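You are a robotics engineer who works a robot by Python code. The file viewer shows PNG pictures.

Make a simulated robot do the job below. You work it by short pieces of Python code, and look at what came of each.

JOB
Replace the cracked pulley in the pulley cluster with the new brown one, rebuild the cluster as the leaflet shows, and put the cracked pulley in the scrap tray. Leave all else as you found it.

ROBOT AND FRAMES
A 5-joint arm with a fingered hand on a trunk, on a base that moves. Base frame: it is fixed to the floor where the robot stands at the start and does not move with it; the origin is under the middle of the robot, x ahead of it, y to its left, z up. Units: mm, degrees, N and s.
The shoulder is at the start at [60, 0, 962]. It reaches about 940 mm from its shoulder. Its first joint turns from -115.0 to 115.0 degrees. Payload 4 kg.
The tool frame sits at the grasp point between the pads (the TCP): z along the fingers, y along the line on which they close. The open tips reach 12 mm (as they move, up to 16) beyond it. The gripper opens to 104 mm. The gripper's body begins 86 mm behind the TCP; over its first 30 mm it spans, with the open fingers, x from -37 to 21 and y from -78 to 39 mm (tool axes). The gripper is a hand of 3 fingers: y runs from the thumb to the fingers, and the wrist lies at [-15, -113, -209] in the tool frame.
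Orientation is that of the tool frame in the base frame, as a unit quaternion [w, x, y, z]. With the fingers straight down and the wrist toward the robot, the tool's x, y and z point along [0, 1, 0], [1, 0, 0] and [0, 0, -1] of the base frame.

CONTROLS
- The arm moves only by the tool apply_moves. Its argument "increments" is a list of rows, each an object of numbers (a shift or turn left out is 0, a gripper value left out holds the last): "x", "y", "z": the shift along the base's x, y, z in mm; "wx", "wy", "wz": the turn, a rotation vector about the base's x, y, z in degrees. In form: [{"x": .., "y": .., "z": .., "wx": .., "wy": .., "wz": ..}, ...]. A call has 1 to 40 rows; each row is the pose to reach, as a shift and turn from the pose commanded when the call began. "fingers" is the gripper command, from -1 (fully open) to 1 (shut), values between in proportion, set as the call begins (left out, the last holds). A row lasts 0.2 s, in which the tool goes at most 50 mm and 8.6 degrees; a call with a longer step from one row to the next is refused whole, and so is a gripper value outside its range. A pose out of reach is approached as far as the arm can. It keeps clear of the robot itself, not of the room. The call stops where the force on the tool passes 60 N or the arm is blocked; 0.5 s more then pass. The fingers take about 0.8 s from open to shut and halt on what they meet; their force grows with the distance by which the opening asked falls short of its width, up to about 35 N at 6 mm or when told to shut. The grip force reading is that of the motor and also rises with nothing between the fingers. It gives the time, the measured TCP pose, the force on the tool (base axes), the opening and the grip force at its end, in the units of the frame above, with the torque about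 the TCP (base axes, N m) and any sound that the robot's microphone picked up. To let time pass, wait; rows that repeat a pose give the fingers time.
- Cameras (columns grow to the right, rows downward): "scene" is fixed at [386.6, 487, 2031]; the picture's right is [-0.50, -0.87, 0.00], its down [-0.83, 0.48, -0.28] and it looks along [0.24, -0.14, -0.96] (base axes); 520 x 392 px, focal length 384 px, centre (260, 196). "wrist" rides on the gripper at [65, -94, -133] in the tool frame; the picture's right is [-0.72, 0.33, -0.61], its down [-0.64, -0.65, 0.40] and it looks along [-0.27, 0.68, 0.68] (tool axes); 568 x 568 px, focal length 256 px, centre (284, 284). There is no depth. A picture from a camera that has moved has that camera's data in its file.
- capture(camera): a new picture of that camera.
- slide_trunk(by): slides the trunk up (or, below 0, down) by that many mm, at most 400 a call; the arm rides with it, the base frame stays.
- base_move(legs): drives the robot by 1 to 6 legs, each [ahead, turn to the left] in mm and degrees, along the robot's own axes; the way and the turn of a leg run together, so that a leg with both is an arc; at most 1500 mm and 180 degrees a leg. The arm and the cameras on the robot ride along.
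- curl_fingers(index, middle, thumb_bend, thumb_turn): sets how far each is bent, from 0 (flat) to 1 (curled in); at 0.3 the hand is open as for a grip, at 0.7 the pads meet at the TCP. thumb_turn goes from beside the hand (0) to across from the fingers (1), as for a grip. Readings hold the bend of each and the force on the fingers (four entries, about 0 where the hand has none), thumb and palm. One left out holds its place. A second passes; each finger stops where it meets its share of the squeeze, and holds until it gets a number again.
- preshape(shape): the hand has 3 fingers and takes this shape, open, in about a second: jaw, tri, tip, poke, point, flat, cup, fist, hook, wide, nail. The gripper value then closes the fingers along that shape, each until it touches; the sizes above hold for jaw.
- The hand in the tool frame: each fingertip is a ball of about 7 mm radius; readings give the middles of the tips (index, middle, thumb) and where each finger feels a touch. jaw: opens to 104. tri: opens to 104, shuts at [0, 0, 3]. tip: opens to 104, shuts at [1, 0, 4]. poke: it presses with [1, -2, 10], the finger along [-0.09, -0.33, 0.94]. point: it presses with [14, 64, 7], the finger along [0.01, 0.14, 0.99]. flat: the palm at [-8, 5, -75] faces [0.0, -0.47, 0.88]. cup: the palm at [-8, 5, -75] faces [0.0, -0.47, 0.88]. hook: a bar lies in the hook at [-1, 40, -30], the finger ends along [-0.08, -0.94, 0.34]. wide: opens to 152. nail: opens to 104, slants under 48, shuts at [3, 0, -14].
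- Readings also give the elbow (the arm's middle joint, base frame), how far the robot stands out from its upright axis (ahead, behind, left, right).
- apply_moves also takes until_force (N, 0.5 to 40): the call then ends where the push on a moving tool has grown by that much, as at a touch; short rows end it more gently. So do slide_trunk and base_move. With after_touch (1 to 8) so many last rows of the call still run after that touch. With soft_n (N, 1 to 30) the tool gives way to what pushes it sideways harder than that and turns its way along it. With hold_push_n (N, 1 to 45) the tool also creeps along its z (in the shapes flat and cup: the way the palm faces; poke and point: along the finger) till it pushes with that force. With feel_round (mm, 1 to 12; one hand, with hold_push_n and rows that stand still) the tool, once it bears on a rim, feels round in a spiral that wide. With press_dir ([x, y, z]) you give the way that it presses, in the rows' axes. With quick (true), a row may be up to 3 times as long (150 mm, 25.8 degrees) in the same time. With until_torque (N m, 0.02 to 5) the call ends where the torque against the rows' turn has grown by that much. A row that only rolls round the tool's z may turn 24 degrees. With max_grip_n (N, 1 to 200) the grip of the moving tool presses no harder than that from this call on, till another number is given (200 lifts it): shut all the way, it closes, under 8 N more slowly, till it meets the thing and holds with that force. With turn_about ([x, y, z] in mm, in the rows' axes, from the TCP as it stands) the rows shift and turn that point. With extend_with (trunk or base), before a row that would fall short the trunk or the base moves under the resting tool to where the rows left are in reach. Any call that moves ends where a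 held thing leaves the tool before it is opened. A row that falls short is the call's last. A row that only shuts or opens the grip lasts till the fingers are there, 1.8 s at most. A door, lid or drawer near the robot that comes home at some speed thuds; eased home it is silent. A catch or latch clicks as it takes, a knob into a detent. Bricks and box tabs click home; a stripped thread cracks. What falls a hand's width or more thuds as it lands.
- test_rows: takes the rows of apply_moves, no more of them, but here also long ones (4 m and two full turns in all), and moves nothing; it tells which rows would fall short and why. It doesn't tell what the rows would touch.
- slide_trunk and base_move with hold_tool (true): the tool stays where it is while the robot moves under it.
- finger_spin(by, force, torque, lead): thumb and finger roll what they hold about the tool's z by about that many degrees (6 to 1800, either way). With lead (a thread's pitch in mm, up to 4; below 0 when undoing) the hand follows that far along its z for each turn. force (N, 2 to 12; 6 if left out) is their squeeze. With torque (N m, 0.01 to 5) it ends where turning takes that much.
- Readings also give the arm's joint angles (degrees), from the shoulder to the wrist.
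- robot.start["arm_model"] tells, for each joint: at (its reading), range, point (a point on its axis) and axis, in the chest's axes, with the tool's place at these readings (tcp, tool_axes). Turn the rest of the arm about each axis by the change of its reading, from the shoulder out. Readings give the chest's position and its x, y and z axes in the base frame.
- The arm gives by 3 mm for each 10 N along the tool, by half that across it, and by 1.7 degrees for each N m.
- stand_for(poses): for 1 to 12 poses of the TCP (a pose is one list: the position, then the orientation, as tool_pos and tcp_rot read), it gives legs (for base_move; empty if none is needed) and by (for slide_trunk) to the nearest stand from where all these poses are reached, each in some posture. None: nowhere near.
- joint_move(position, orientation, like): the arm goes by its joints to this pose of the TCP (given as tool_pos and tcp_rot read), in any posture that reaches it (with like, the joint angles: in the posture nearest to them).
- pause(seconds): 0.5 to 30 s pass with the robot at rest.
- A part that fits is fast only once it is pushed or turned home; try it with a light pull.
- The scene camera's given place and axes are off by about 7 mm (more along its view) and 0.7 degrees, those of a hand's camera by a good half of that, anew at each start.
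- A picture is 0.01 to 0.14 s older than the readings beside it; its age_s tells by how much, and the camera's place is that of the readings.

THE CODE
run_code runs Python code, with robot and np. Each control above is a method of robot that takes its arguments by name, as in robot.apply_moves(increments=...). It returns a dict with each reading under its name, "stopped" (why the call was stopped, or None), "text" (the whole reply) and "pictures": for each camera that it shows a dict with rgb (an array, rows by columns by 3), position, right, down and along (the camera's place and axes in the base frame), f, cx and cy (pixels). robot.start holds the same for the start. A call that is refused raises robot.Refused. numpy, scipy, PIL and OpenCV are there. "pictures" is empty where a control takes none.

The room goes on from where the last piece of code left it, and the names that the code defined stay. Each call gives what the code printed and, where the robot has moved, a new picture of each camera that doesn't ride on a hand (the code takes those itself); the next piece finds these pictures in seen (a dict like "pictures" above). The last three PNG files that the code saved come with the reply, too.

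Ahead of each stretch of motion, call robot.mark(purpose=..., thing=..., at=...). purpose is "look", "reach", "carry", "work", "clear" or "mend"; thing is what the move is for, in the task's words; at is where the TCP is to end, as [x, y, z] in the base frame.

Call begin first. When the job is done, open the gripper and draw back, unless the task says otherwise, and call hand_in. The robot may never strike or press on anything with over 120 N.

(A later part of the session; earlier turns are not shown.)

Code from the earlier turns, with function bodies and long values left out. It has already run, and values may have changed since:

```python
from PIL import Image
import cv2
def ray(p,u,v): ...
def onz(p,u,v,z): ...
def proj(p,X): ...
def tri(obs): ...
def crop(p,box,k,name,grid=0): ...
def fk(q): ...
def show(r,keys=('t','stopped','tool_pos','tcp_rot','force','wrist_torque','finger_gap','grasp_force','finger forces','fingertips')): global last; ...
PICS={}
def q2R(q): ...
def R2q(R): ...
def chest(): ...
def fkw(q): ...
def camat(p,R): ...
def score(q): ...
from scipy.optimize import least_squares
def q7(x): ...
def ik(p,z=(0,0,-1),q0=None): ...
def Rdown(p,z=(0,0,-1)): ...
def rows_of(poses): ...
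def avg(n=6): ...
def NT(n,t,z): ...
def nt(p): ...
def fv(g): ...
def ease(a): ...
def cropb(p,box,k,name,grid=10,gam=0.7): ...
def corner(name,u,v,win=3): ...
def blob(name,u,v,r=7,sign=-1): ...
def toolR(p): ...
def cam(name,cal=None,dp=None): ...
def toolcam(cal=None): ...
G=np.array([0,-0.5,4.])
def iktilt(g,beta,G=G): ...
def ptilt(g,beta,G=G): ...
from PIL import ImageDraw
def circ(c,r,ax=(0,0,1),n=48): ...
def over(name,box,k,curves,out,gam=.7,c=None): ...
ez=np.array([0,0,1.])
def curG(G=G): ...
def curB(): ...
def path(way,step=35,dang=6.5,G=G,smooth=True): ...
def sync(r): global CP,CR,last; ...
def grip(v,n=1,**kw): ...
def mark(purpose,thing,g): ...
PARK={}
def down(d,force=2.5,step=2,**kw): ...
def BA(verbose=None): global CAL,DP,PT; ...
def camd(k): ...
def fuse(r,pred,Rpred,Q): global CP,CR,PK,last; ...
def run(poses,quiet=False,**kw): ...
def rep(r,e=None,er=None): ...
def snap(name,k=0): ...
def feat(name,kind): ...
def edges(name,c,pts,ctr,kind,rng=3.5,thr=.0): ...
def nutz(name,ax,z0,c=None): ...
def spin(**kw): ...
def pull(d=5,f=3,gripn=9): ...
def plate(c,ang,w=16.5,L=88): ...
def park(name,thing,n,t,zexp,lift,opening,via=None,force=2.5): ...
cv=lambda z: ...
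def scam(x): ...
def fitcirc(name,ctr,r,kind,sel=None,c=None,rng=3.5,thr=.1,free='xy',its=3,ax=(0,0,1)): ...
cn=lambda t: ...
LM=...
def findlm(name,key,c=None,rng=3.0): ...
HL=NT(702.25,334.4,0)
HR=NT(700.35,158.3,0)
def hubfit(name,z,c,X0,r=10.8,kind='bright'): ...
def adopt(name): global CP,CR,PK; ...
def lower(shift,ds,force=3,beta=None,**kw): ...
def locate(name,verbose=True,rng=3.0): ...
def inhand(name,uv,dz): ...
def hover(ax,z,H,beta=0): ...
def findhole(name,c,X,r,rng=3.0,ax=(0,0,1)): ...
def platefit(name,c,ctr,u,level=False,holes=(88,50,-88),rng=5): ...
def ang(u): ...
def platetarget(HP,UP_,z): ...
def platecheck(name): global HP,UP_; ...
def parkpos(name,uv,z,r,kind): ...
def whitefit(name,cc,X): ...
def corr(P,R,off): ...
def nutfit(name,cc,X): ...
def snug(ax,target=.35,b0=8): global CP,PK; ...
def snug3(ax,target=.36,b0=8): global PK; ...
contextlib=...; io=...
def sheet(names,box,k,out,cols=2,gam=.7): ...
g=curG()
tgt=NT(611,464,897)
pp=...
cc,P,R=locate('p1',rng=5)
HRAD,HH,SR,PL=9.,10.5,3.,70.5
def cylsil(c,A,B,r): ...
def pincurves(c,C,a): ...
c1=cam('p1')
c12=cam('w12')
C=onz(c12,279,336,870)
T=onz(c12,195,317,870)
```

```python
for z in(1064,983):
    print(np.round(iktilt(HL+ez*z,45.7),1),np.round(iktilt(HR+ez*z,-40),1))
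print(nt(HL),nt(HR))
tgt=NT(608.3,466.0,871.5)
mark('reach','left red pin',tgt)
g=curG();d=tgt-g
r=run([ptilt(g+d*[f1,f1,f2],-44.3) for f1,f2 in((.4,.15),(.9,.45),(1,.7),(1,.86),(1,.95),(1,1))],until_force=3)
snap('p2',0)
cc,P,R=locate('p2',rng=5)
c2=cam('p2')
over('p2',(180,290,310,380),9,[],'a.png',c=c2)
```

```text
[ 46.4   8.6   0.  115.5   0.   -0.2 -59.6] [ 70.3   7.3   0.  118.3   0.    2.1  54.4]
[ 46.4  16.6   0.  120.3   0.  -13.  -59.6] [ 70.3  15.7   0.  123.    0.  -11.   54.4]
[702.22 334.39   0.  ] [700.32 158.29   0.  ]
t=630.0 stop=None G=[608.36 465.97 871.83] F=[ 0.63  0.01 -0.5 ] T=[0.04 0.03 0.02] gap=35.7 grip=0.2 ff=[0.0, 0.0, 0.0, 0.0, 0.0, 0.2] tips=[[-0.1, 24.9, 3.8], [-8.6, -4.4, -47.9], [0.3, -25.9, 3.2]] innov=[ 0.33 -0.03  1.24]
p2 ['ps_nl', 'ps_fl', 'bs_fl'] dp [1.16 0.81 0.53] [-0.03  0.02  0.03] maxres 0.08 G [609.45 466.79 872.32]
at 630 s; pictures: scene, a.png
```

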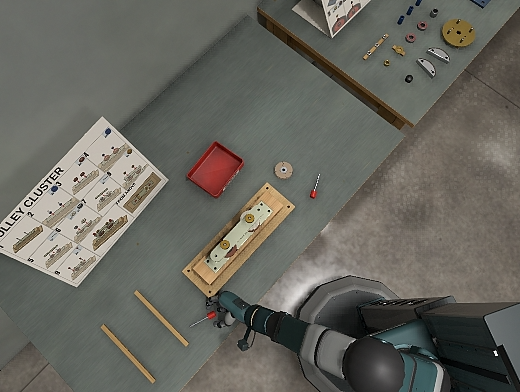

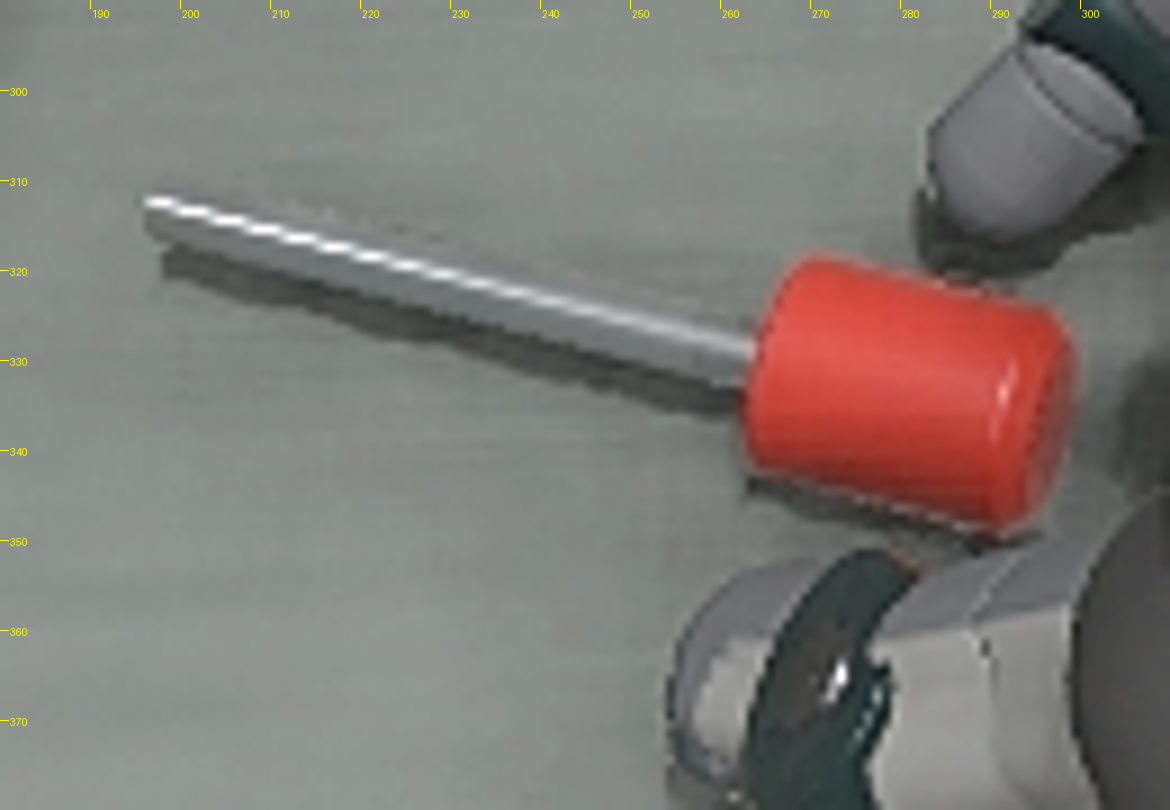

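```python
from scipy.spatial import ConvexHull
def redpts(name,box):
    a=PICS[name]['rgb'][box[1]:box[3],box[0]:box[2]].astype(np.float32)
    k=8;F=(a[...,0]-.5*(a[...,1]+a[...,2]));F=cv2.resize(F,None,fx=k,fy=k,interpolation=cv2.INTER_CUBIC)
    loc=cv2.dilate(F,np.ones((33,33)));m=((F>.5*loc)&(loc>35)&(F>14)).astype(np.uint8)
    n,lab,st,ce=cv2.connectedComponentsWithStats(m)
    c0=(np.array([281,335])-box[:2])*k
    i=1+np.argmin([np.linalg.norm(ce[j]-c0)+(1e4 if st[j,4]<3000 else 0) for j in range(1,n)])
    cs=max(cv2.findContours((lab==i).astype(np.uint8),cv2.RETR_EXTERNAL,cv2.CHAIN_APPROX_NONE)[0],key=len)[::4,0]
    return (cs+.5)/k+box[:2]
def headhull(c,C,a,r=None,hh=None):
    r=HRAD if r is None else r;hh=HH if hh is None else hh;a=a/np.linalg.norm(a)
    pts=np.array(circ(C+a*hh,r,a,40)[:-1]+circ(C-a*(hh-2),r,a,40)[:-1]+circ(C-a*(hh-.6),r-.6,a,40)[:-1]+circ(C-a*hh,r-2,a,40)[:-1])
    d=pts-c['position'];uv=np.c_[c['cx']+c['f']*(d@c['right'])/(d@c['along']),c['cy']+c['f']*(d@c['down'])/(d@c['along'])]
    return ConvexHull(uv)
def hd(h,pts): return (pts@h.equations[:,:2].T+h.equations[:,2]).max(1)
def showpin(name,c,C,a,box,k,out,extra=[],pts=None):
    a=a/np.linalg.norm(a)
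    over(name,box,k,[circ(C+a*PL,SR,a)]+cylsil(c,C+a*HH,C+a*PL,SR)+extra,out,c=c)
    im=Image.open(out);d=ImageDraw.Draw(im);h=headhull(c,C,a);v=(h.points[np.r_[h.vertices,h.vertices[0]]]-box[:2])*k
    d.line([tuple(x) for x in v],fill=(0,255,255))
    if pts is not None:
        for x in (pts-box[:2])*k: d.point(tuple(x),fill=(255,255,0))
    im.save(out)
pts=redpts('p2',np.array((250,305,315,365)))
tipuv=np.array([197.7,313.3])
def f(x):
    C=np.r_[x[:2],870];a=np.array([np.cos(x[2]),np.sin(x[2]),0])
    return np.r_[hd(headhull(cc,C,a,x[3],x[4]),pts)/.3*.4,(proj(cc,C+a*x[5])-tipuv)/.3]
C0=onz(cc,281,334,870);T0=onz(cc,*tipuv,870)
o=least_squares(f,np.r_[C0[:2],np.arctan2(*(T0-C0)[[1,0]]),9,10.5,70.5],loss='soft_l1');x=o.x
C=np.r_[x[:2],870];a=np.array([np.cos(x[2]),np.sin(x[2]),0]);print(nt(C),nt(a),x[3:],'tool',R.T@(C-P),R.T@a)
HRAD,HH,PL=x[3:]
showpin('p2',cc,C,a,np.array((180,290,310,380)),9,'a.png',pts=pts)
```

```text
[610.84 465.52 870.  ] [0.34 0.94 0.  ] [ 8.44 10.6  70.57] tool [-2.13  1.25  5.16] [ 0.72 -0.01  0.7 ]
at 630 s; pictures: a.png
```

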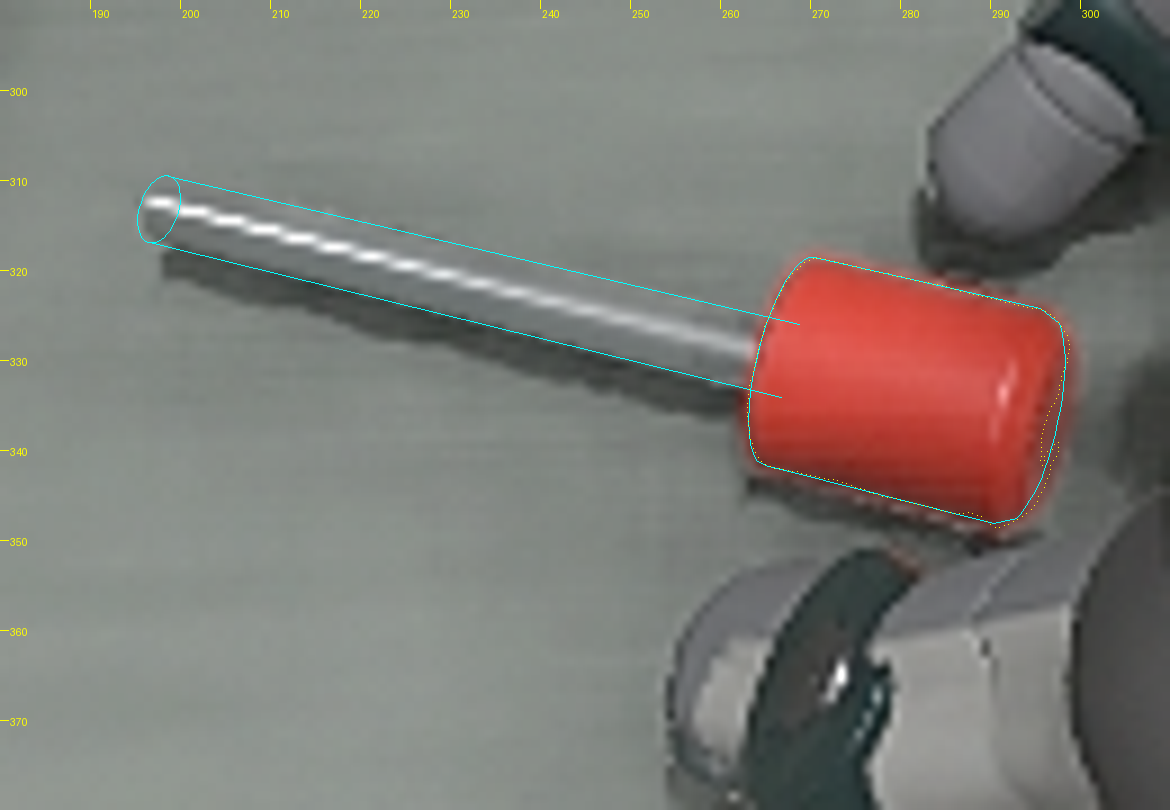

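```python
gr=P+R@G
d=(C-a*1.2)-gr;print(nt(d))
mark('reach','left red pin',curG()+d)
g=curG()
r=run([ptilt(g+d*.6,-44.3),ptilt(g+d,-44.3)],until_force=3)
snap('p3',0)
cc,P,R=locate('p3',rng=5)
pts=redpts('p3',np.array((250,305,315,365)))
def f(x): return hd(headhull(cc,np.r_[x[:2],870],a),pts)/.3
o=least_squares(f,C[:2],loss='soft_l1');C=np.r_[o.x,870];print(nt(C),'tool',R.T@(C-P))
showpin('p3',cc,C,a,np.array((180,290,310,380)),9,'a.png',pts=pts)
```

```text
[ 0.98 -2.4  -2.32]
t=630.7 stop=None G=[609.34 463.86 869.47] F=[ 0.06  0.19 -0.5 ] T=[0.05 0.   0.01] gap=35.7 grip=0.1 ff=[0.1, 0.0, 0.0, 0.0, 0.2, 0.1] tips=[[-0.1, 24.9, 3.8], [-8.6, -4.4, -47.9], [0.3, -25.9, 3.2]] innov=[-0.01  1.32 -0.17]
p3 ['ps_nl', 'ps_fl', 'bs_fl'] dp [0.08 1.47 0.66] [-0.01 -0.01  0.04] maxres 0.09 G [609.41 465.38 870.13]
[610.98 465.9  870.  ] tool [0.65 0.79 4.81]
at 631 s; pictures: scene, a.png
```

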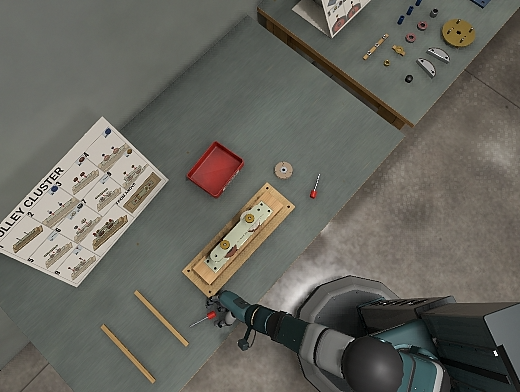

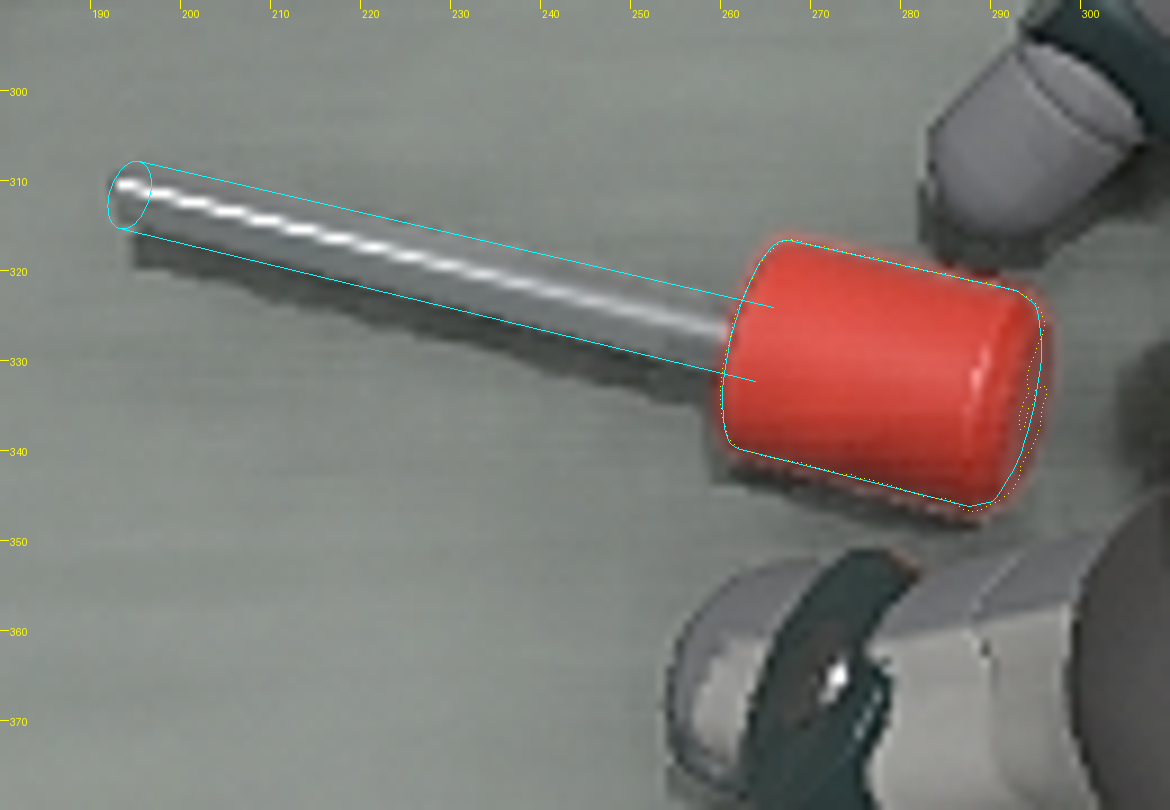

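```python
mark('reach','left red pin',curG())
r=grip(1,max_grip_n=20)
snap('p4',0)
cc,P,R=locate('p4',rng=5)
showpin('p4',cc,C,a,np.array((180,290,310,380)),9,'a.png')
```

```text
t=632.4 stop=None G=[609.32 464.08 869.52] F=[-0.34 -0.73  1.5 ] T=[-0.02  0.02  0.  ] gap=12.4 grip=20.0 ff=[17.7, 0.1, 0.0, 0.0, 20.2, 0.1] tips=[[4.8, 12.5, 4.0], [-8.4, -3.6, -52.0], [-1.5, -13.3, 2.4]] innov=[-0.07  1.16  0.27]
     {'mean force': [0.01, 0.26, 0.21], 'touch': [[3.5, 9.1, 5.1], None, [-2.4, -8.8, 4.0]]}
p4 ['ps_nl', 'ps_fl', 'bs_fl'] dp [-0.16  1.34  0.9 ] [ 0.06 -0.03  0.  ] maxres 0.07 G [609.29 465.54 870.52]
at 632 s; pictures: scene, a.png
```

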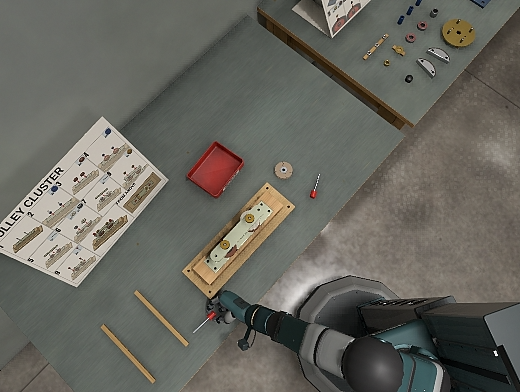

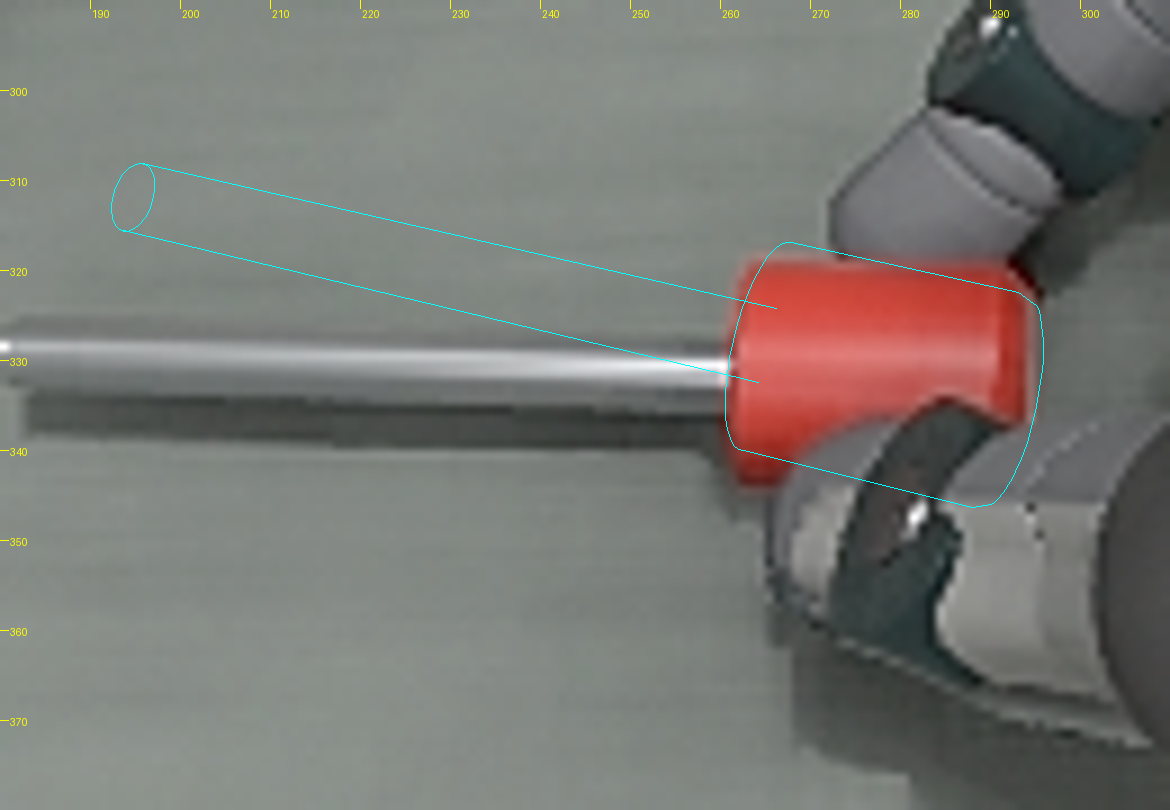

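```python
cropb(PICS['p4'],(165,290,310,370),8,'a.png')
pts=redpts('p4',np.array((250,305,315,365)))
tipuv=np.array([179.8,329.7])
def occl(d): return np.where(d<-.8,-.8-0.05*np.log1p(np.maximum(-d-.8,0)),d)
def f(x):
    C=np.r_[x[:2],x[3]];a=np.array([np.cos(x[2])*np.cos(x[4]),np.sin(x[2])*np.cos(x[4]),np.sin(x[4])])
    return np.r_[occl(hd(headhull(cc,C,a),pts))/.3*.3,(proj(cc,C+a*PL)-tipuv)/.3,(x[3]-870)/.5,x[4]/.1]
C0=onz(cc,278,331,870);T0=onz(cc,*tipuv,870)
o=least_squares(f,np.r_[C0[:2],np.arctan2(*(T0-C0)[[1,0]]),870,0],loss='soft_l1');x=o.x
C4=np.r_[x[:2],x[3]];a4=np.array([np.cos(x[2])*np.cos(x[4]),np.sin(x[2])*np.cos(x[4]),np.sin(x[4])]);print(nt(C4),nt(a4),'tool',R.T@(C4-P),R.T@a4)
showpin('p4',cc,C4,a4,np.array((165,290,310,370)),8,'b.png',pts=pts)
```

```text
[608.75 466.19 872.92] [0.08 1.   0.03] tool [ 1.97 -1.23  2.58] [ 0.71 -0.28  0.65]
at 632 s; pictures: a.png, b.png
```

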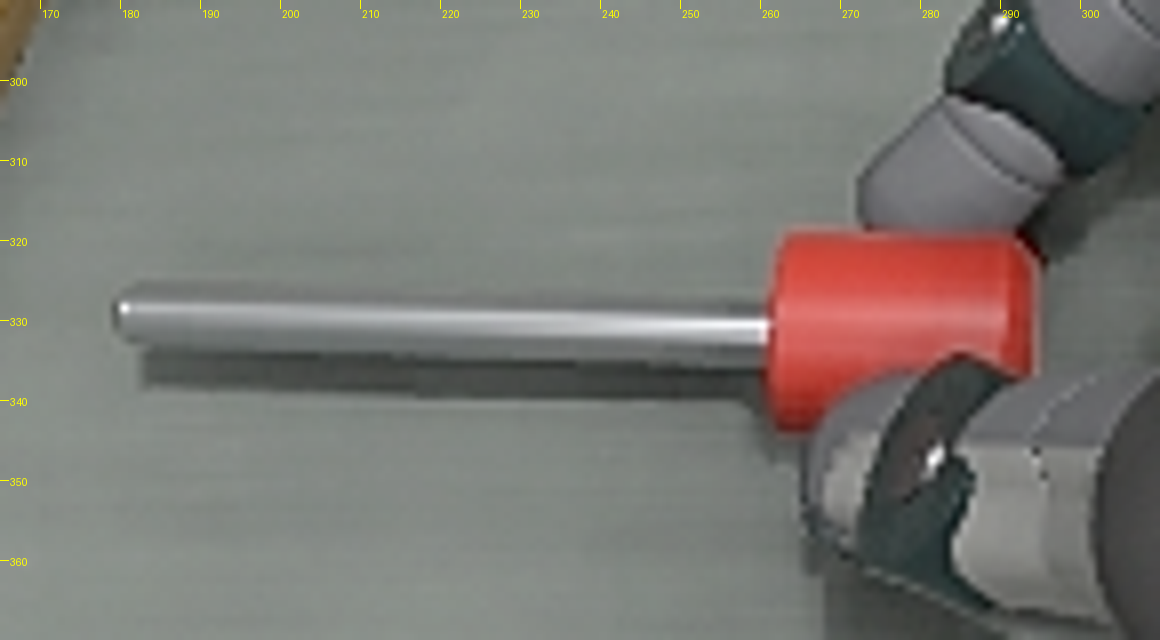

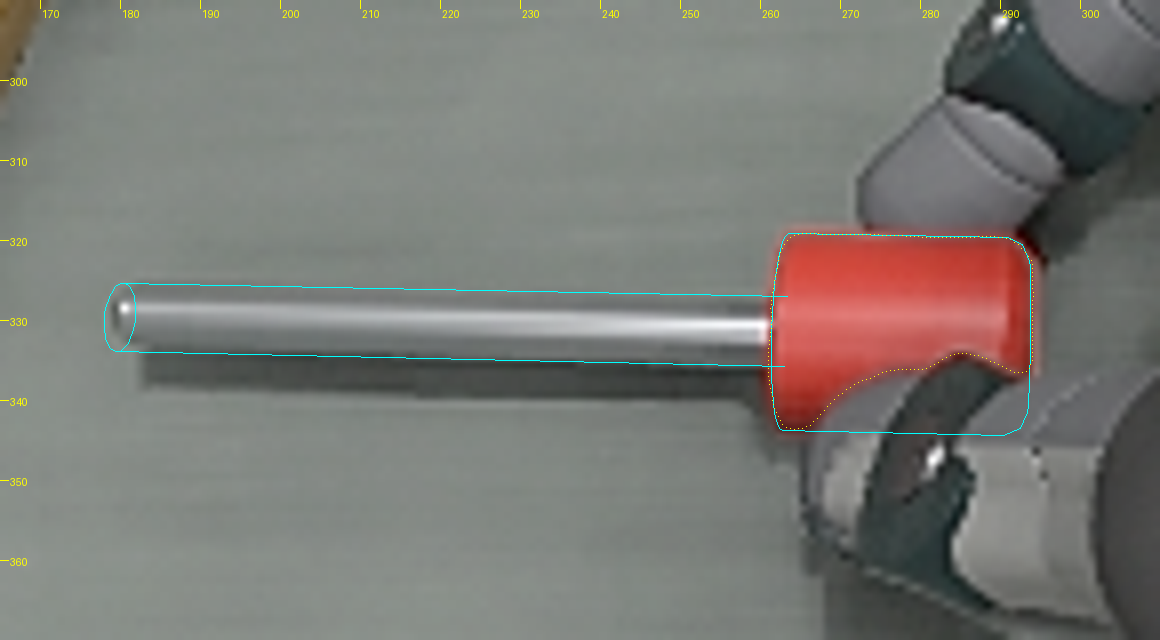

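```python
g=curG()
mark('carry','left red pin',g+ez*30)
r=run([ptilt(g+ez*d,-44.3) for d in (2,6,13,22,30)],max_grip_n=11,fingers=1)
snap('p5',0)
cropb(PICS['p5'],(165,290,310,370),8,'a.png')
```

```text
t=633.8 stop=None G=[609.17 463.99 899.8 ] F=[ 0.83 -0.37  0.1 ] T=[-0.01 -0.01 -0.01] gap=11.9 grip=11.0 ff=[9.9, 0.0, 0.0, 0.1, 9.9, 0.0] tips=[[-1.0, 13.1, 4.2], [-7.2, -2.8, -59.2], [1.4, -14.0, 2.7]] innov=[-0.82 -0.5   1.52]
     {'touch': [[-0.1, 8.3, 4.7], None, [0.6, -9.1, 3.9]]}
at 634 s; pictures: scene, a.png
```

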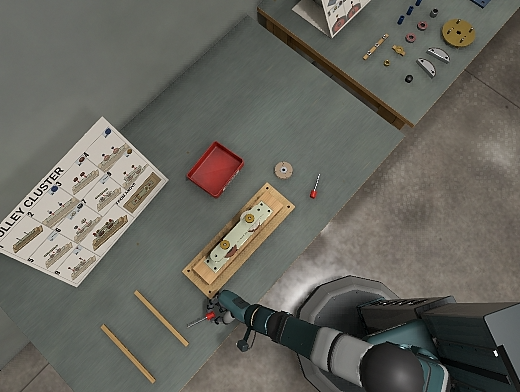

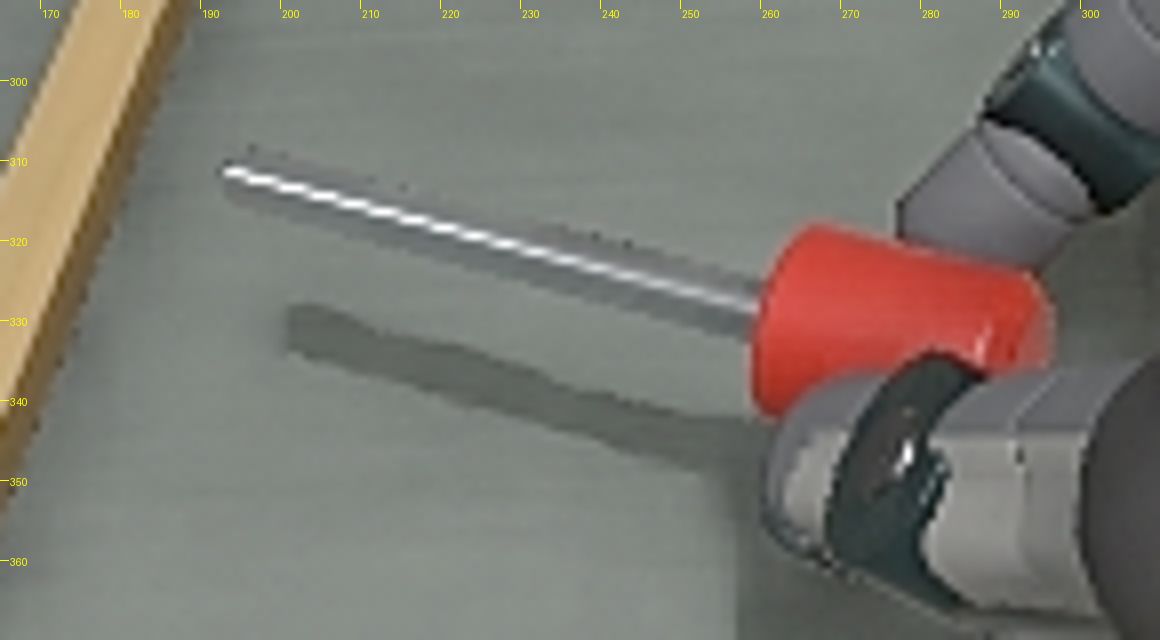

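```python
tgt=HL+ez*1052
mark('carry','left red pin',tgt)
pp=path([(NT(610,460,955),-33),(NT(632,425,1055),15),(NT(685,358,1072),41),(tgt+ez*10,45.7),(tgt,45.7)],step=42)
print(len(pp))
run(pp)
snap('p6',2)
cc,P,R=locate('p6',rng=5)
cropb(PICS['p6'],(140,280,310,380),7,'a.png')
```

```text
32
t=640.7 stop=None G=[ 702.47  334.19 1051.82] F=[ 0.12  0.38 -0.5 ] T=[-0.02 -0.03  0.01] gap=12.1 grip=11.3 ff=[9.7, 0.0, 0.0, 0.0, 9.7, 0.0] tips=[[-1.0, 13.1, 4.2], [-7.2, -2.8, -59.2], [-0.7, -13.3, 2.3]] innov=[ 0.96 -0.75 -0.69]
     {'touch': [[0.1, 9.2, 4.4], None, [-1.5, -9.2, 4.4]]}
p6 ['ps_nl', 'ps_fl', 'holeB', 'bs_nl'] dp [ 1.25 -0.74 -0.9 ] [-0.01 -0.01 -0.04] maxres 0.07 G [ 703.72  333.32 1050.96]
at 641 s; pictures: scene, p6.png, a.png
```

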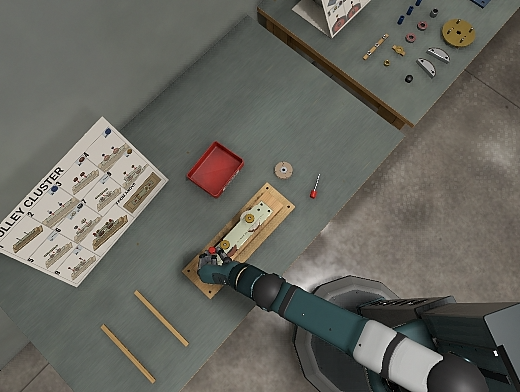

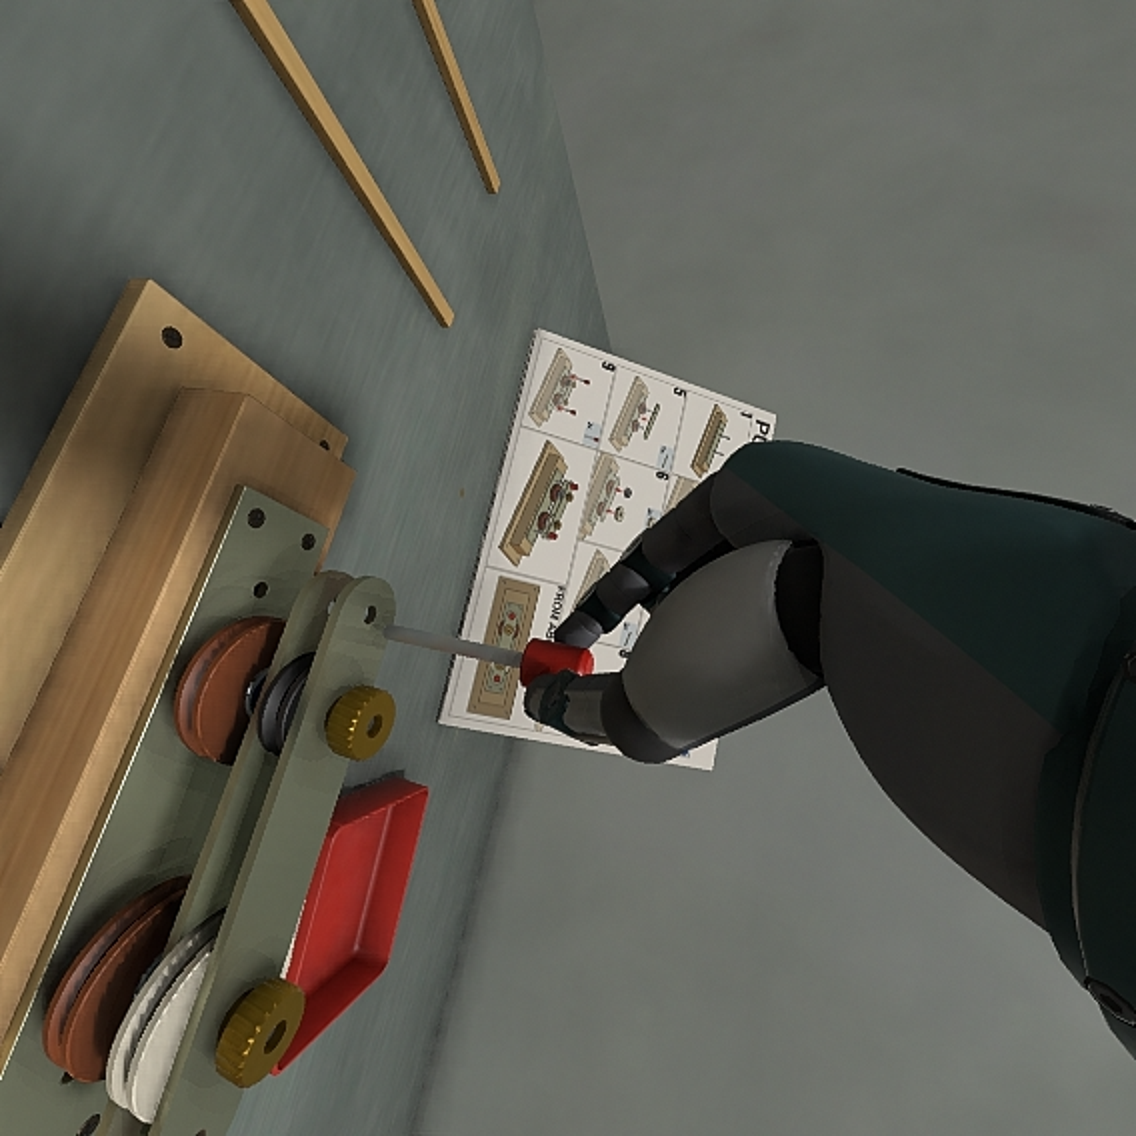

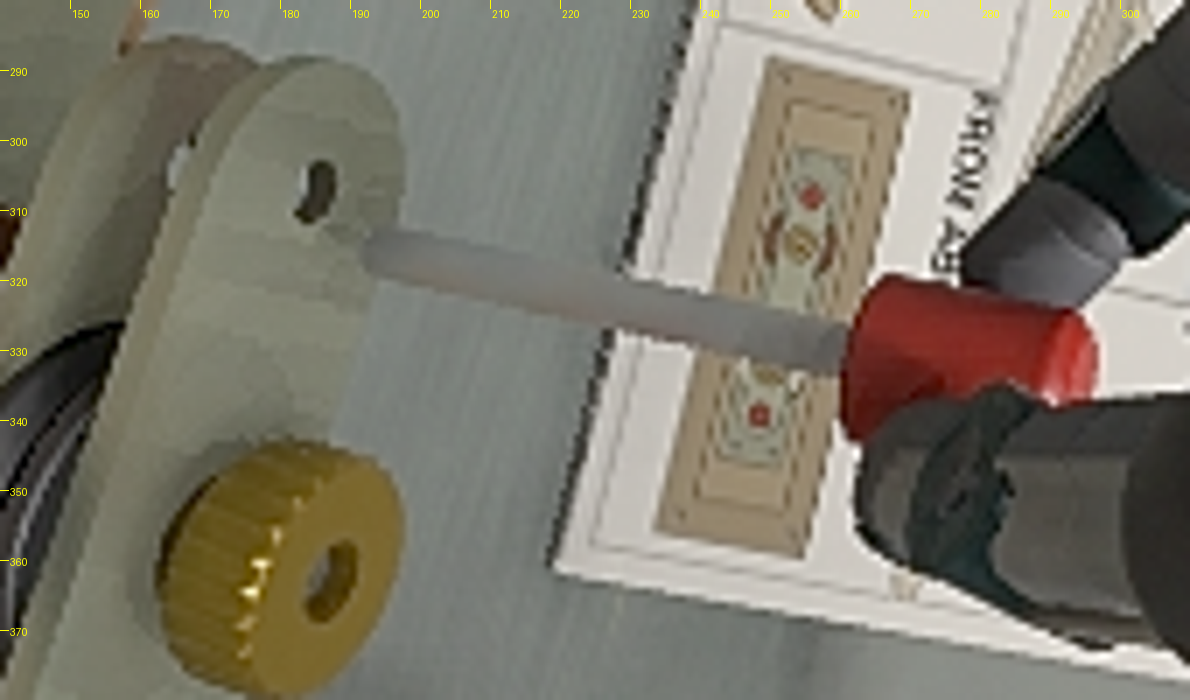

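```python
def zoom(name,u,v,half=12,k=16,stretch=True):
    a=PICS[name]['rgb'].astype(np.float32)
    M=np.array([[1/k,0,u-half-.5+.5/k],[0,1/k,v-half-.5+.5/k]],np.float32)
    b=cv2.warpAffine(a,M,(2*half*k,2*half*k),flags=cv2.INTER_CUBIC|cv2.WARP_INVERSE_MAP)
    if stretch:
        m=np.median(b.reshape(-1,3),0);b=128+(b-m)*3.2
    b=np.clip(b,0,255).astype(np.uint8).copy()
    for i in range(-half,half+1,2):
        cv2.line(b,((i+half)*k,0),((i+half)*k,6),(255,255,0));cv2.line(b,(0,(i+half)*k),(6,(i+half)*k),(255,255,0))
        if i%4==0: cv2.putText(b,str(u+i),((i+half)*k-10,18),0,.35,(255,255,0));cv2.putText(b,str(v+i),(8,(i+half)*k+4),0,.35,(255,255,0))
    cv2.putText(b,name,(40,2*half*k-8),0,.6,(255,255,255));return b
ims=[zoom('p3',196,312),zoom('p4',184,330),zoom('p5',196,312),zoom('p6',196,316),zoom('w8',198,322),zoom('w7',194,322)]
Image.fromarray(np.vstack([np.hstack(ims[:3]),np.hstack(ims[3:])])).save('a.png')
```

```text
at 641 s; pictures: a.png
```

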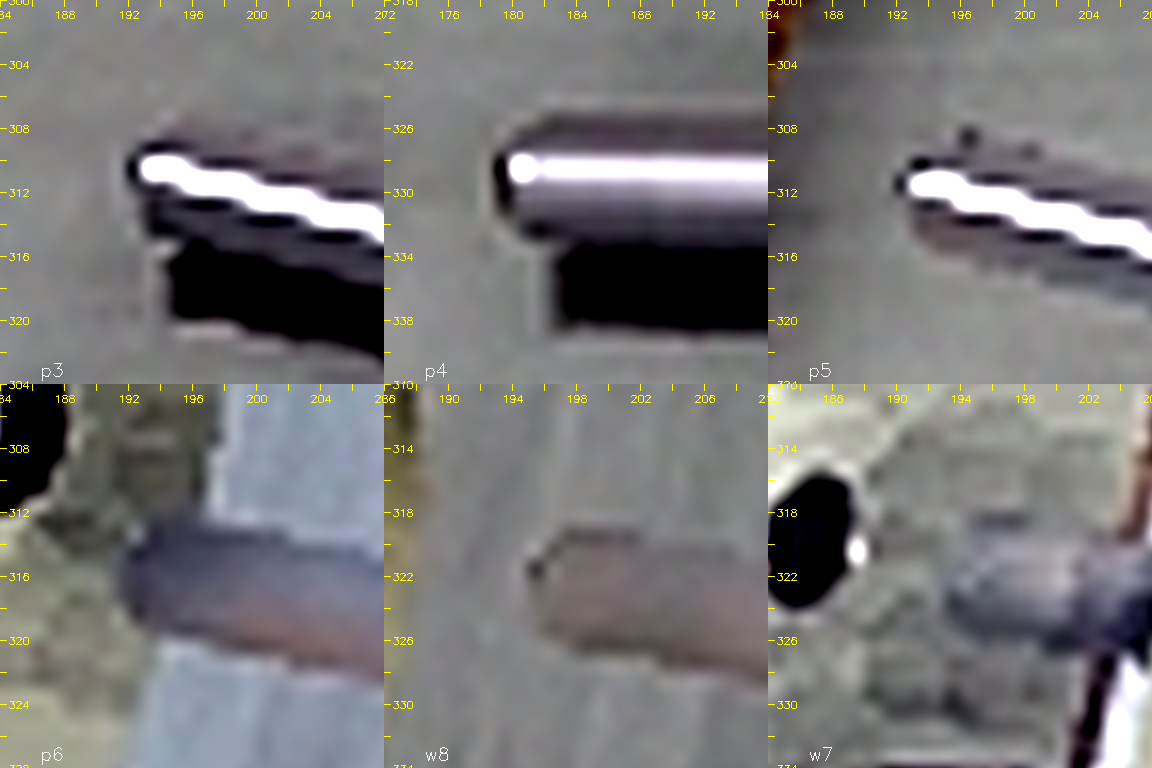

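```python
RHO=2.6
def tipext(c,C,a,L):
    X=C+a*(L-RHO);u=proj(c,X);d=proj(c,X+a)-u;d/=np.linalg.norm(d)
    v=X-c['position'];v/=np.linalg.norm(v);w=a-v*(a@v);w/=np.linalg.norm(w)
    return proj(c,X+w*RHO)
def dirv(a0,p,q):
    e1=np.cross(a0,[0,1,0.]);e1/=np.linalg.norm(e1);e2=np.cross(a0,e1);a=a0+p*e1+q*e2;return a/np.linalg.norm(a)
def pinfit(name,tipuv,a0,L=None,yprior=None,aprior=None,verbose=True,C0=None):
    c=toolcam();pts=redpts(name,np.array((245,300,315,365)))
    tp=np.array(PICS[name]['tips']);yp=(tp[0,1]+tp[2,1])/2+.2 if yprior is None else yprior
    def f(x):
        C=x[:3];a=dirv(a0,x[3],x[4]);LL=x[5]
        pr=[(C[1]-yp)/.4,(LL-(L or 71))/(.05 if L else 5)]+([] if aprior is None else list((a-aprior)/.005))
        return np.r_[occl(hd(headhull(c,C,a),pts))/.3*.3,(tipext(c,C,a,LL)-tipuv)/.3,pr]
    o=least_squares(f,np.r_[[0.5,yp,4.5] if C0 is None else C0,0,0,L or 71],loss='soft_l1');x=o.x
    C=x[:3];a=dirv(a0,x[3],x[4])
    if verbose: print(name,'C',C,'a',np.round(a,3).tolist(),'L',round(x[5],2),'cost',round(o.cost,1))
    return C,a,x[5]
a0=np.array([.72,-.01,.7]);a0/=np.linalg.norm(a0)
with contextlib.redirect_stdout(io.StringIO()):
    c3,P3,R3=locate('p3',rng=5);c7,P7,R7=locate('w7',rng=5)
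pinfit('p3',(192.3,311.3),a0,yprior=.79,aprior=R3.T@a)
C7,a7,L7=pinfit('w7',(193.0,322.3),a0,aprior=R7.T@-ez)
print('w7 world',nt(P7+R7@C7),nt(P7+R7@(C7+a7*L7)))
for nm,uv in(('p4',(179,329.5)),('p5',(192.3,312)),('w8',(195.1,322.2)),('p6',(191.6,315.8))):
    for L in(70.3,71.3):
        Ct,at,_=pinfit(nm,uv,a0,L=L)
        if nm=='p6': print('   world head',nt(P+R@Ct),'tip',nt(P+R@(Ct+at*L)))
for z,r_ in((971.6,3.8),(953.6,3.8),(915.7,3.2)):
    uv,s_,k_=findhole('p6',cc,HL+ez*z,r_);print(z,nt(onz(cc,*uv,z)),s_,k_)
```

```text
p3 C [0.99 0.05 3.66] a [0.715, -0.009, 0.699] L 71.77 cost 15.3
w7 C [-0.01 -3.55  4.85] a [0.638, -0.006, 0.77] L 72.23 cost 35.4
w7 world [701.6  334.51 997.62] [701.61 333.99 925.38]
p4 C [1.23 0.57 5.36] a [0.787, -0.407, 0.463] L 70.29 cost 45.0
p4 C [1.24 0.55 5.34] a [0.787, -0.406, 0.465] L 71.29 cost 50.3
p5 C [ 1.14 -1.69  3.59] a [0.724, -0.004, 0.69] L 70.3 cost 28.7
p5 C [ 0.94 -1.37  3.99] a [0.714, 0.005, 0.7] L 71.3 cost 27.3
w8 C [  5.93 -10.01  -6.41] a [0.563, 0.037, 0.826] L 70.3 cost 89.7
w8 C [ 5.93 -9.99 -6.37] a [0.552, 0.045, 0.832] L 71.3 cost 89.4
p6 C [ 1.41 -3.87  1.23] a [0.702, -0.019, 0.712] L 70.3 cost 46.2
   world head [ 699.39  332.12 1051.89] tip [699.75 330.17 981.62]
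p6 C [ 1.2  -3.54  1.65] a [0.693, -0.011, 0.721] L 71.3 cost 45.3
   world head [ 699.95  332.15 1051.74] tip [701.44 330.17 980.48]
971.6 [702.16 335.41 971.6 ] 0.51 1.01
953.6 [701.39 332.52 953.6 ] 0.15 0.92
915.7 [702.49 334.29 915.7 ] 0.59 1.11
at 641 s; pictures: none, as the robot has not moved
```

```python
def pinfit(name,tipuv,a0,L=None,yprior=None,aprior=None,verbose=True,C0=None,show=None):
    c=toolcam();allp=redpts(name,np.array((245,300,315,365)))
    tp=np.array(PICS[name]['tips']);yp=(tp[0,1]+tp[2,1])/2+.2 if yprior is None else yprior
    x=np.r_[[0.5,yp,4.5] if C0 is None else C0,0,0,L or 71,8.5,10.6]
    for it,th in enumerate((-3,-1.5,-.7,-.5)):
        d=hd(headhull(c,x[:3],dirv(a0,x[3],x[4]),x[6],x[7]),allp);pts=allp[d>th]
        def f(x):
            C=x[:3];a=dirv(a0,x[3],x[4]);LL=x[5]
            pr=[(C[1]-yp)/.03,(LL-(L or 71))/(.02 if L else 5),(x[6]-8.6)/.15,(x[7]-10.6)/.3]+([] if aprior is None else list((a-aprior)/.002))
            e=hd(headhull(c,C,a,x[6],x[7]),pts)/.3;e=np.sign(e)*np.sqrt(2*(np.sqrt(1+e*e)-1))
            return np.r_[e*.25,(tipext(c,C,a,LL)-tipuv)/.2,pr]
        o=least_squares(f,x);x=o.x
    C=x[:3];a=dirv(a0,x[3],x[4])
    if verbose: print(name,'C',C,'a',np.round(a,3).tolist(),'L,r,hh',x[5:],'cost',round(o.cost,1),len(pts))
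    if show: showpin(name,c,C,a,np.array((180,290,310,370)),8,show,pts=pts)
    return C,a,x[5]
pinfit('p3',(192.3,311.3),a0,yprior=.79,aprior=R3.T@a)
C7,a7,L7=pinfit('w7',(193.0,322.3),a0,aprior=R7.T@-ez)
print('w7 world',nt(P7+R7@C7),nt(P7+R7@(C7+a7*L7)))
for nm,uv in(('p4',(179,329.5)),('p5',(192.3,312)),('w8',(195.1,322.2)),('p6',(191.6,315.8))):
    for L in(71,72):
        Ct,at,_=pinfit(nm,uv,a0,L=L,show='a.png' if nm=='p6' else None)
        if nm=='p6': print('   world head',nt(P+R@Ct),'tip',nt(P+R@(Ct+at*L)))
```

```text
p3 C [0.45 0.79 4.66] a [0.716, -0.01, 0.698] L,r,hh [72.27  8.5  10.86] cost 2.6 197
w7 C [-1.26 -2.5   6.88] a [0.64, -0.003, 0.768] L,r,hh [73.39  8.79 10.9 ] cost 6.0 112
w7 world [704.04 334.03 996.87] [704.04 333.82 923.48]
p4 C [ 1.26 -0.2   4.03] a [0.719, -0.289, 0.632] L,r,hh [71.    8.54 10.92] cost 1.7 136
p4 C [ 1.22 -0.2   4.03] a [0.707, -0.272, 0.653] L,r,hh [72.    8.55 10.77] cost 1.2 139
p5 C [ 0.13 -0.25  5.64] a [0.73, -0.01, 0.684] L,r,hh [71.    8.56 10.88] cost 2.2 129
p5 C [ 0.11 -0.25  5.63] a [0.718, 0.002, 0.696] L,r,hh [72.    8.56 10.84] cost 1.7 129
w8 C [-2.06 -1.85  6.45] a [0.66, -0.024, 0.751] L,r,hh [71.    8.66 11.02] cost 24.4 153
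w8 C [-2.09 -1.85  6.44] a [0.648, -0.013, 0.761] L,r,hh [72.    8.66 11.01] cost 24.3 152
p6 C [-1.18  0.1   6.64] a [0.728, -0.048, 0.684] L,r,hh [71.    8.64 11.18] cost 7.1 126
   world head [ 706.32  332.34 1049.96] tip [703.29 330.11 979.06]
p6 C [-1.22  0.1   6.62] a [0.716, -0.036, 0.697] L,r,hh [72.    8.64 11.12] cost 6.9 130
   world head [ 706.34  332.33 1050.  ] tip [704.81 330.12 978.05]
at 641 s; pictures: a.png
```

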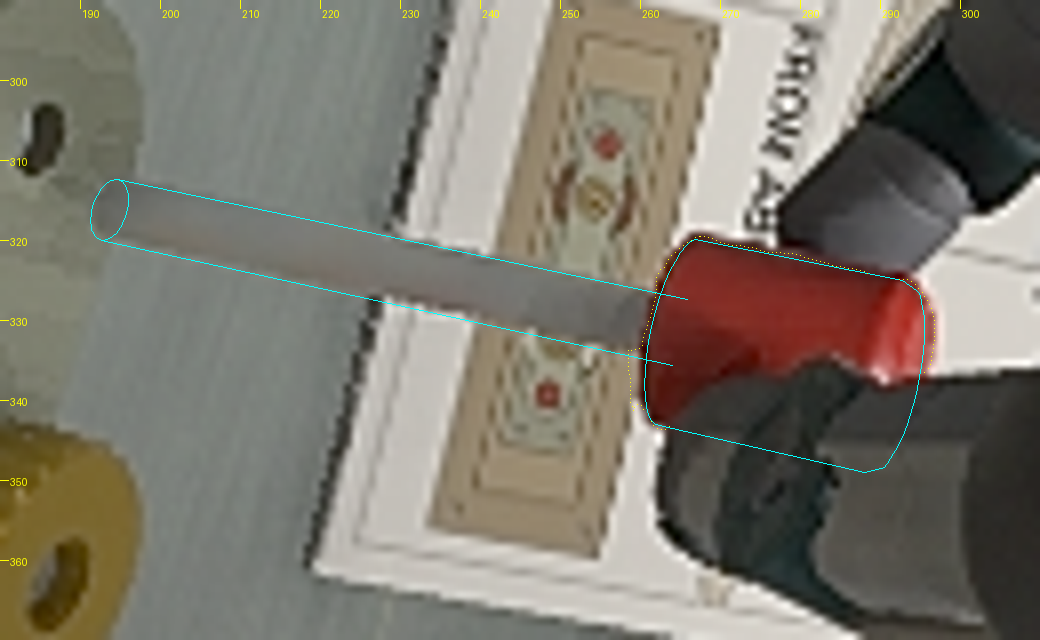

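```python
CC={}
for k in ['u3','u4','u5','u6','u7','u9','s0','s1','x1','x2','x3','x4','x5','x6','x7','x8','x9','p1','p2','p3','p4','p5','p6']:
    with contextlib.redirect_stdout(io.StringIO()):
        CC[k]=locate(k,rng=5)[0]
for nm,Hh in(('L',HL),('R',HR)):
  for z,r_ in((971.6,3.8),(953.6,3.8),(915.7,3.4)):
    print(nm,z)
    for k,c_ in CC.items():
        u=proj(c_,Hh+ez*z)
        if not(8<u[0]<560 and 8<u[1]<560): continue
        uv,s_,k_=findhole(k,c_,Hh+ez*z,r_,rng=2.5)
        d=(Hh+ez*z)-c_['position'];d/=np.linalg.norm(d)
        if s_>.3 and .85<k_<1.2: print('   ',k,nt(onz(c_,*uv,z)-Hh)[:2],s_,k_,'view',nt(d))
```

```text
L 971.6
    u3 [-0.73  0.19] 0.63 1.0 view [ 0.54 -0.1  -0.84]
    u4 [-0.53  0.21] 0.64 1.02 view [ 0.56 -0.11 -0.82]
    u5 [-0.52  0.18] 0.64 1.01 view [ 0.57 -0.11 -0.82]
    u6 [-0.6   0.11] 0.64 1.02 view [ 0.57 -0.11 -0.81]
    u7 [-0.65  0.08] 0.64 1.02 view [ 0.57 -0.11 -0.81]
    u9 [-0.74  0.36] 0.62 0.99 view [ 0.6  -0.07 -0.8 ]
    s0 [-0.42  0.25] 0.61 1.02 view [ 0.48 -0.13 -0.87]
    s1 [-0.55  0.32] 0.64 1.03 view [ 0.49 -0.09 -0.87]
    x1 [-0.48  0.6 ] 0.64 1.07 view [ 0.91  0.29 -0.29]
    x4 [-0.44  0.67] 0.7 1.03 view [ 0.46  0.31 -0.83]
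    x5 [-0.49  0.62] 0.7 1.02 view [ 0.49  0.32 -0.81]
    x6 [-0.6   0.69] 0.7 1.03 view [ 0.5   0.32 -0.81]
    x7 [-0.6   0.77] 0.7 1.04 view [ 0.51  0.33 -0.8 ]
    x8 [-0.61  0.68] 0.7 1.04 view [ 0.51  0.33 -0.8 ]
    x9 [-0.54  0.69] 0.69 1.03 view [ 0.51  0.33 -0.8 ]
    p1 [-1.3   0.15] 0.68 1.11 view [ 0.82 -0.49 -0.31]
    p2 [-1.7   1.09] 0.57 1.07 view [ 0.84 -0.5  -0.2 ]
    p3 [-1.47  0.77] 0.54 1.1 view [ 0.84 -0.5  -0.19]
    p4 [-1.22  0.64] 0.57 1.09 view [ 0.84 -0.5  -0.19]
    p5 [-1.94  1.27] 0.69 1.11 view [ 0.82 -0.48 -0.31]
    p6 [-0.06  1.02] 0.51 1.01 view [ 0.81  0.02 -0.59]
L 953.6
    x1 [ 0.71 -0.21] 0.62 1.04 view [ 0.89  0.28 -0.36]
    x2 [1.43 0.02] 0.55 1.03 view [ 0.92  0.3  -0.26]
    x3 [1.41 0.05] 0.55 1.04 view [ 0.92  0.3  -0.26]
    p1 [-0.04 -0.42] 0.57 0.97 view [ 0.8  -0.48 -0.37]
    p2 [0.12 0.26] 0.55 1.04 view [ 0.83 -0.49 -0.27]
    p3 [0.05 0.11] 0.55 1.01 view [ 0.83 -0.49 -0.26]
    p4 [ 0.38 -0.12] 0.52 1.02 view [ 0.83 -0.49 -0.26]
    p5 [-0.23  0.37] 0.58 0.95 view [ 0.8  -0.47 -0.37]
L 915.7
    u3 [-1.2   0.19] 0.48 0.97 view [ 0.43 -0.08 -0.9 ]
    u4 [-0.66  0.1 ] 0.49 1.07 view [ 0.45 -0.08 -0.89]
    u5 [-0.8  -0.01] 0.51 1.06 view [ 0.45 -0.08 -0.89]
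    u6 [-0.64  0.12] 0.57 1.07 view [ 0.46 -0.08 -0.89]
    u7 [-0.7   0.02] 0.56 1.09 view [ 0.46 -0.08 -0.89]
    u9 [-0.63 -0.33] 0.64 1.08 view [ 0.49 -0.06 -0.87]
    s1 [-1.14  0.21] 0.39 0.98 view [ 0.39 -0.08 -0.92]
    x1 [-0.04 -0.22] 0.57 1.04 view [ 0.83  0.26 -0.49]
    x2 [-0.08 -0.13] 0.59 1.09 view [ 0.87  0.28 -0.41]
    x3 [-0.03 -0.21] 0.58 1.12 view [ 0.87  0.28 -0.4 ]
    p2 [-0.34  0.17] 0.56 1.12 view [ 0.79 -0.47 -0.4 ]
    p3 [-0.39  0.09] 0.57 1.11 view [ 0.79 -0.47 -0.39]
    p4 [-0.41  0.21] 0.56 1.13 view [ 0.79 -0.47 -0.39]
    p6 [ 0.28 -0.09] 0.59 1.04 view [ 0.69  0.02 -0.72]
R 971.6
    u3 [0.82 0.36] 0.58 1.04 view [ 0.38 -0.7  -0.6 ]
    u4 [1.17 0.05] 0.65 1.02 view [ 0.39 -0.73 -0.57]
    u5 [1.17 0.01] 0.63 1.02 view [ 0.39 -0.73 -0.57]
    u6 [0.94 0.21] 0.69 1.04 view [ 0.39 -0.73 -0.56]
    u7 [0.96 0.09] 0.67 1.03 view [ 0.39 -0.73 -0.56]
    u9 [0.92 0.  ] 0.61 0.99 view [ 0.44 -0.68 -0.59]
    s0 [1.04 0.07] 0.62 1.01 view [ 0.31 -0.75 -0.59]
    s1 [1.03 0.53] 0.61 1.07 view [ 0.35 -0.68 -0.64]
    x1 [-0.3   0.63] 0.6 1.04 view [ 0.85 -0.45 -0.27]
    x2 [ 2.5  -0.59] 0.58 1.04 view [ 0.87 -0.47 -0.17]
    x3 [ 2.11 -0.66] 0.56 1.11 view [ 0.87 -0.47 -0.17]
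R 953.6
    x2 [ 1.43 -1.22] 0.55 1.03 view [ 0.85 -0.46 -0.24]
    x3 [ 1.21 -1.03] 0.58 1.08 view [ 0.85 -0.46 -0.24]
R 915.7
    u6 [-2.18  4.81] 0.35 0.86 view [ 0.34 -0.65 -0.68]
at 641 s; pictures: none, as the robot has not moved
```

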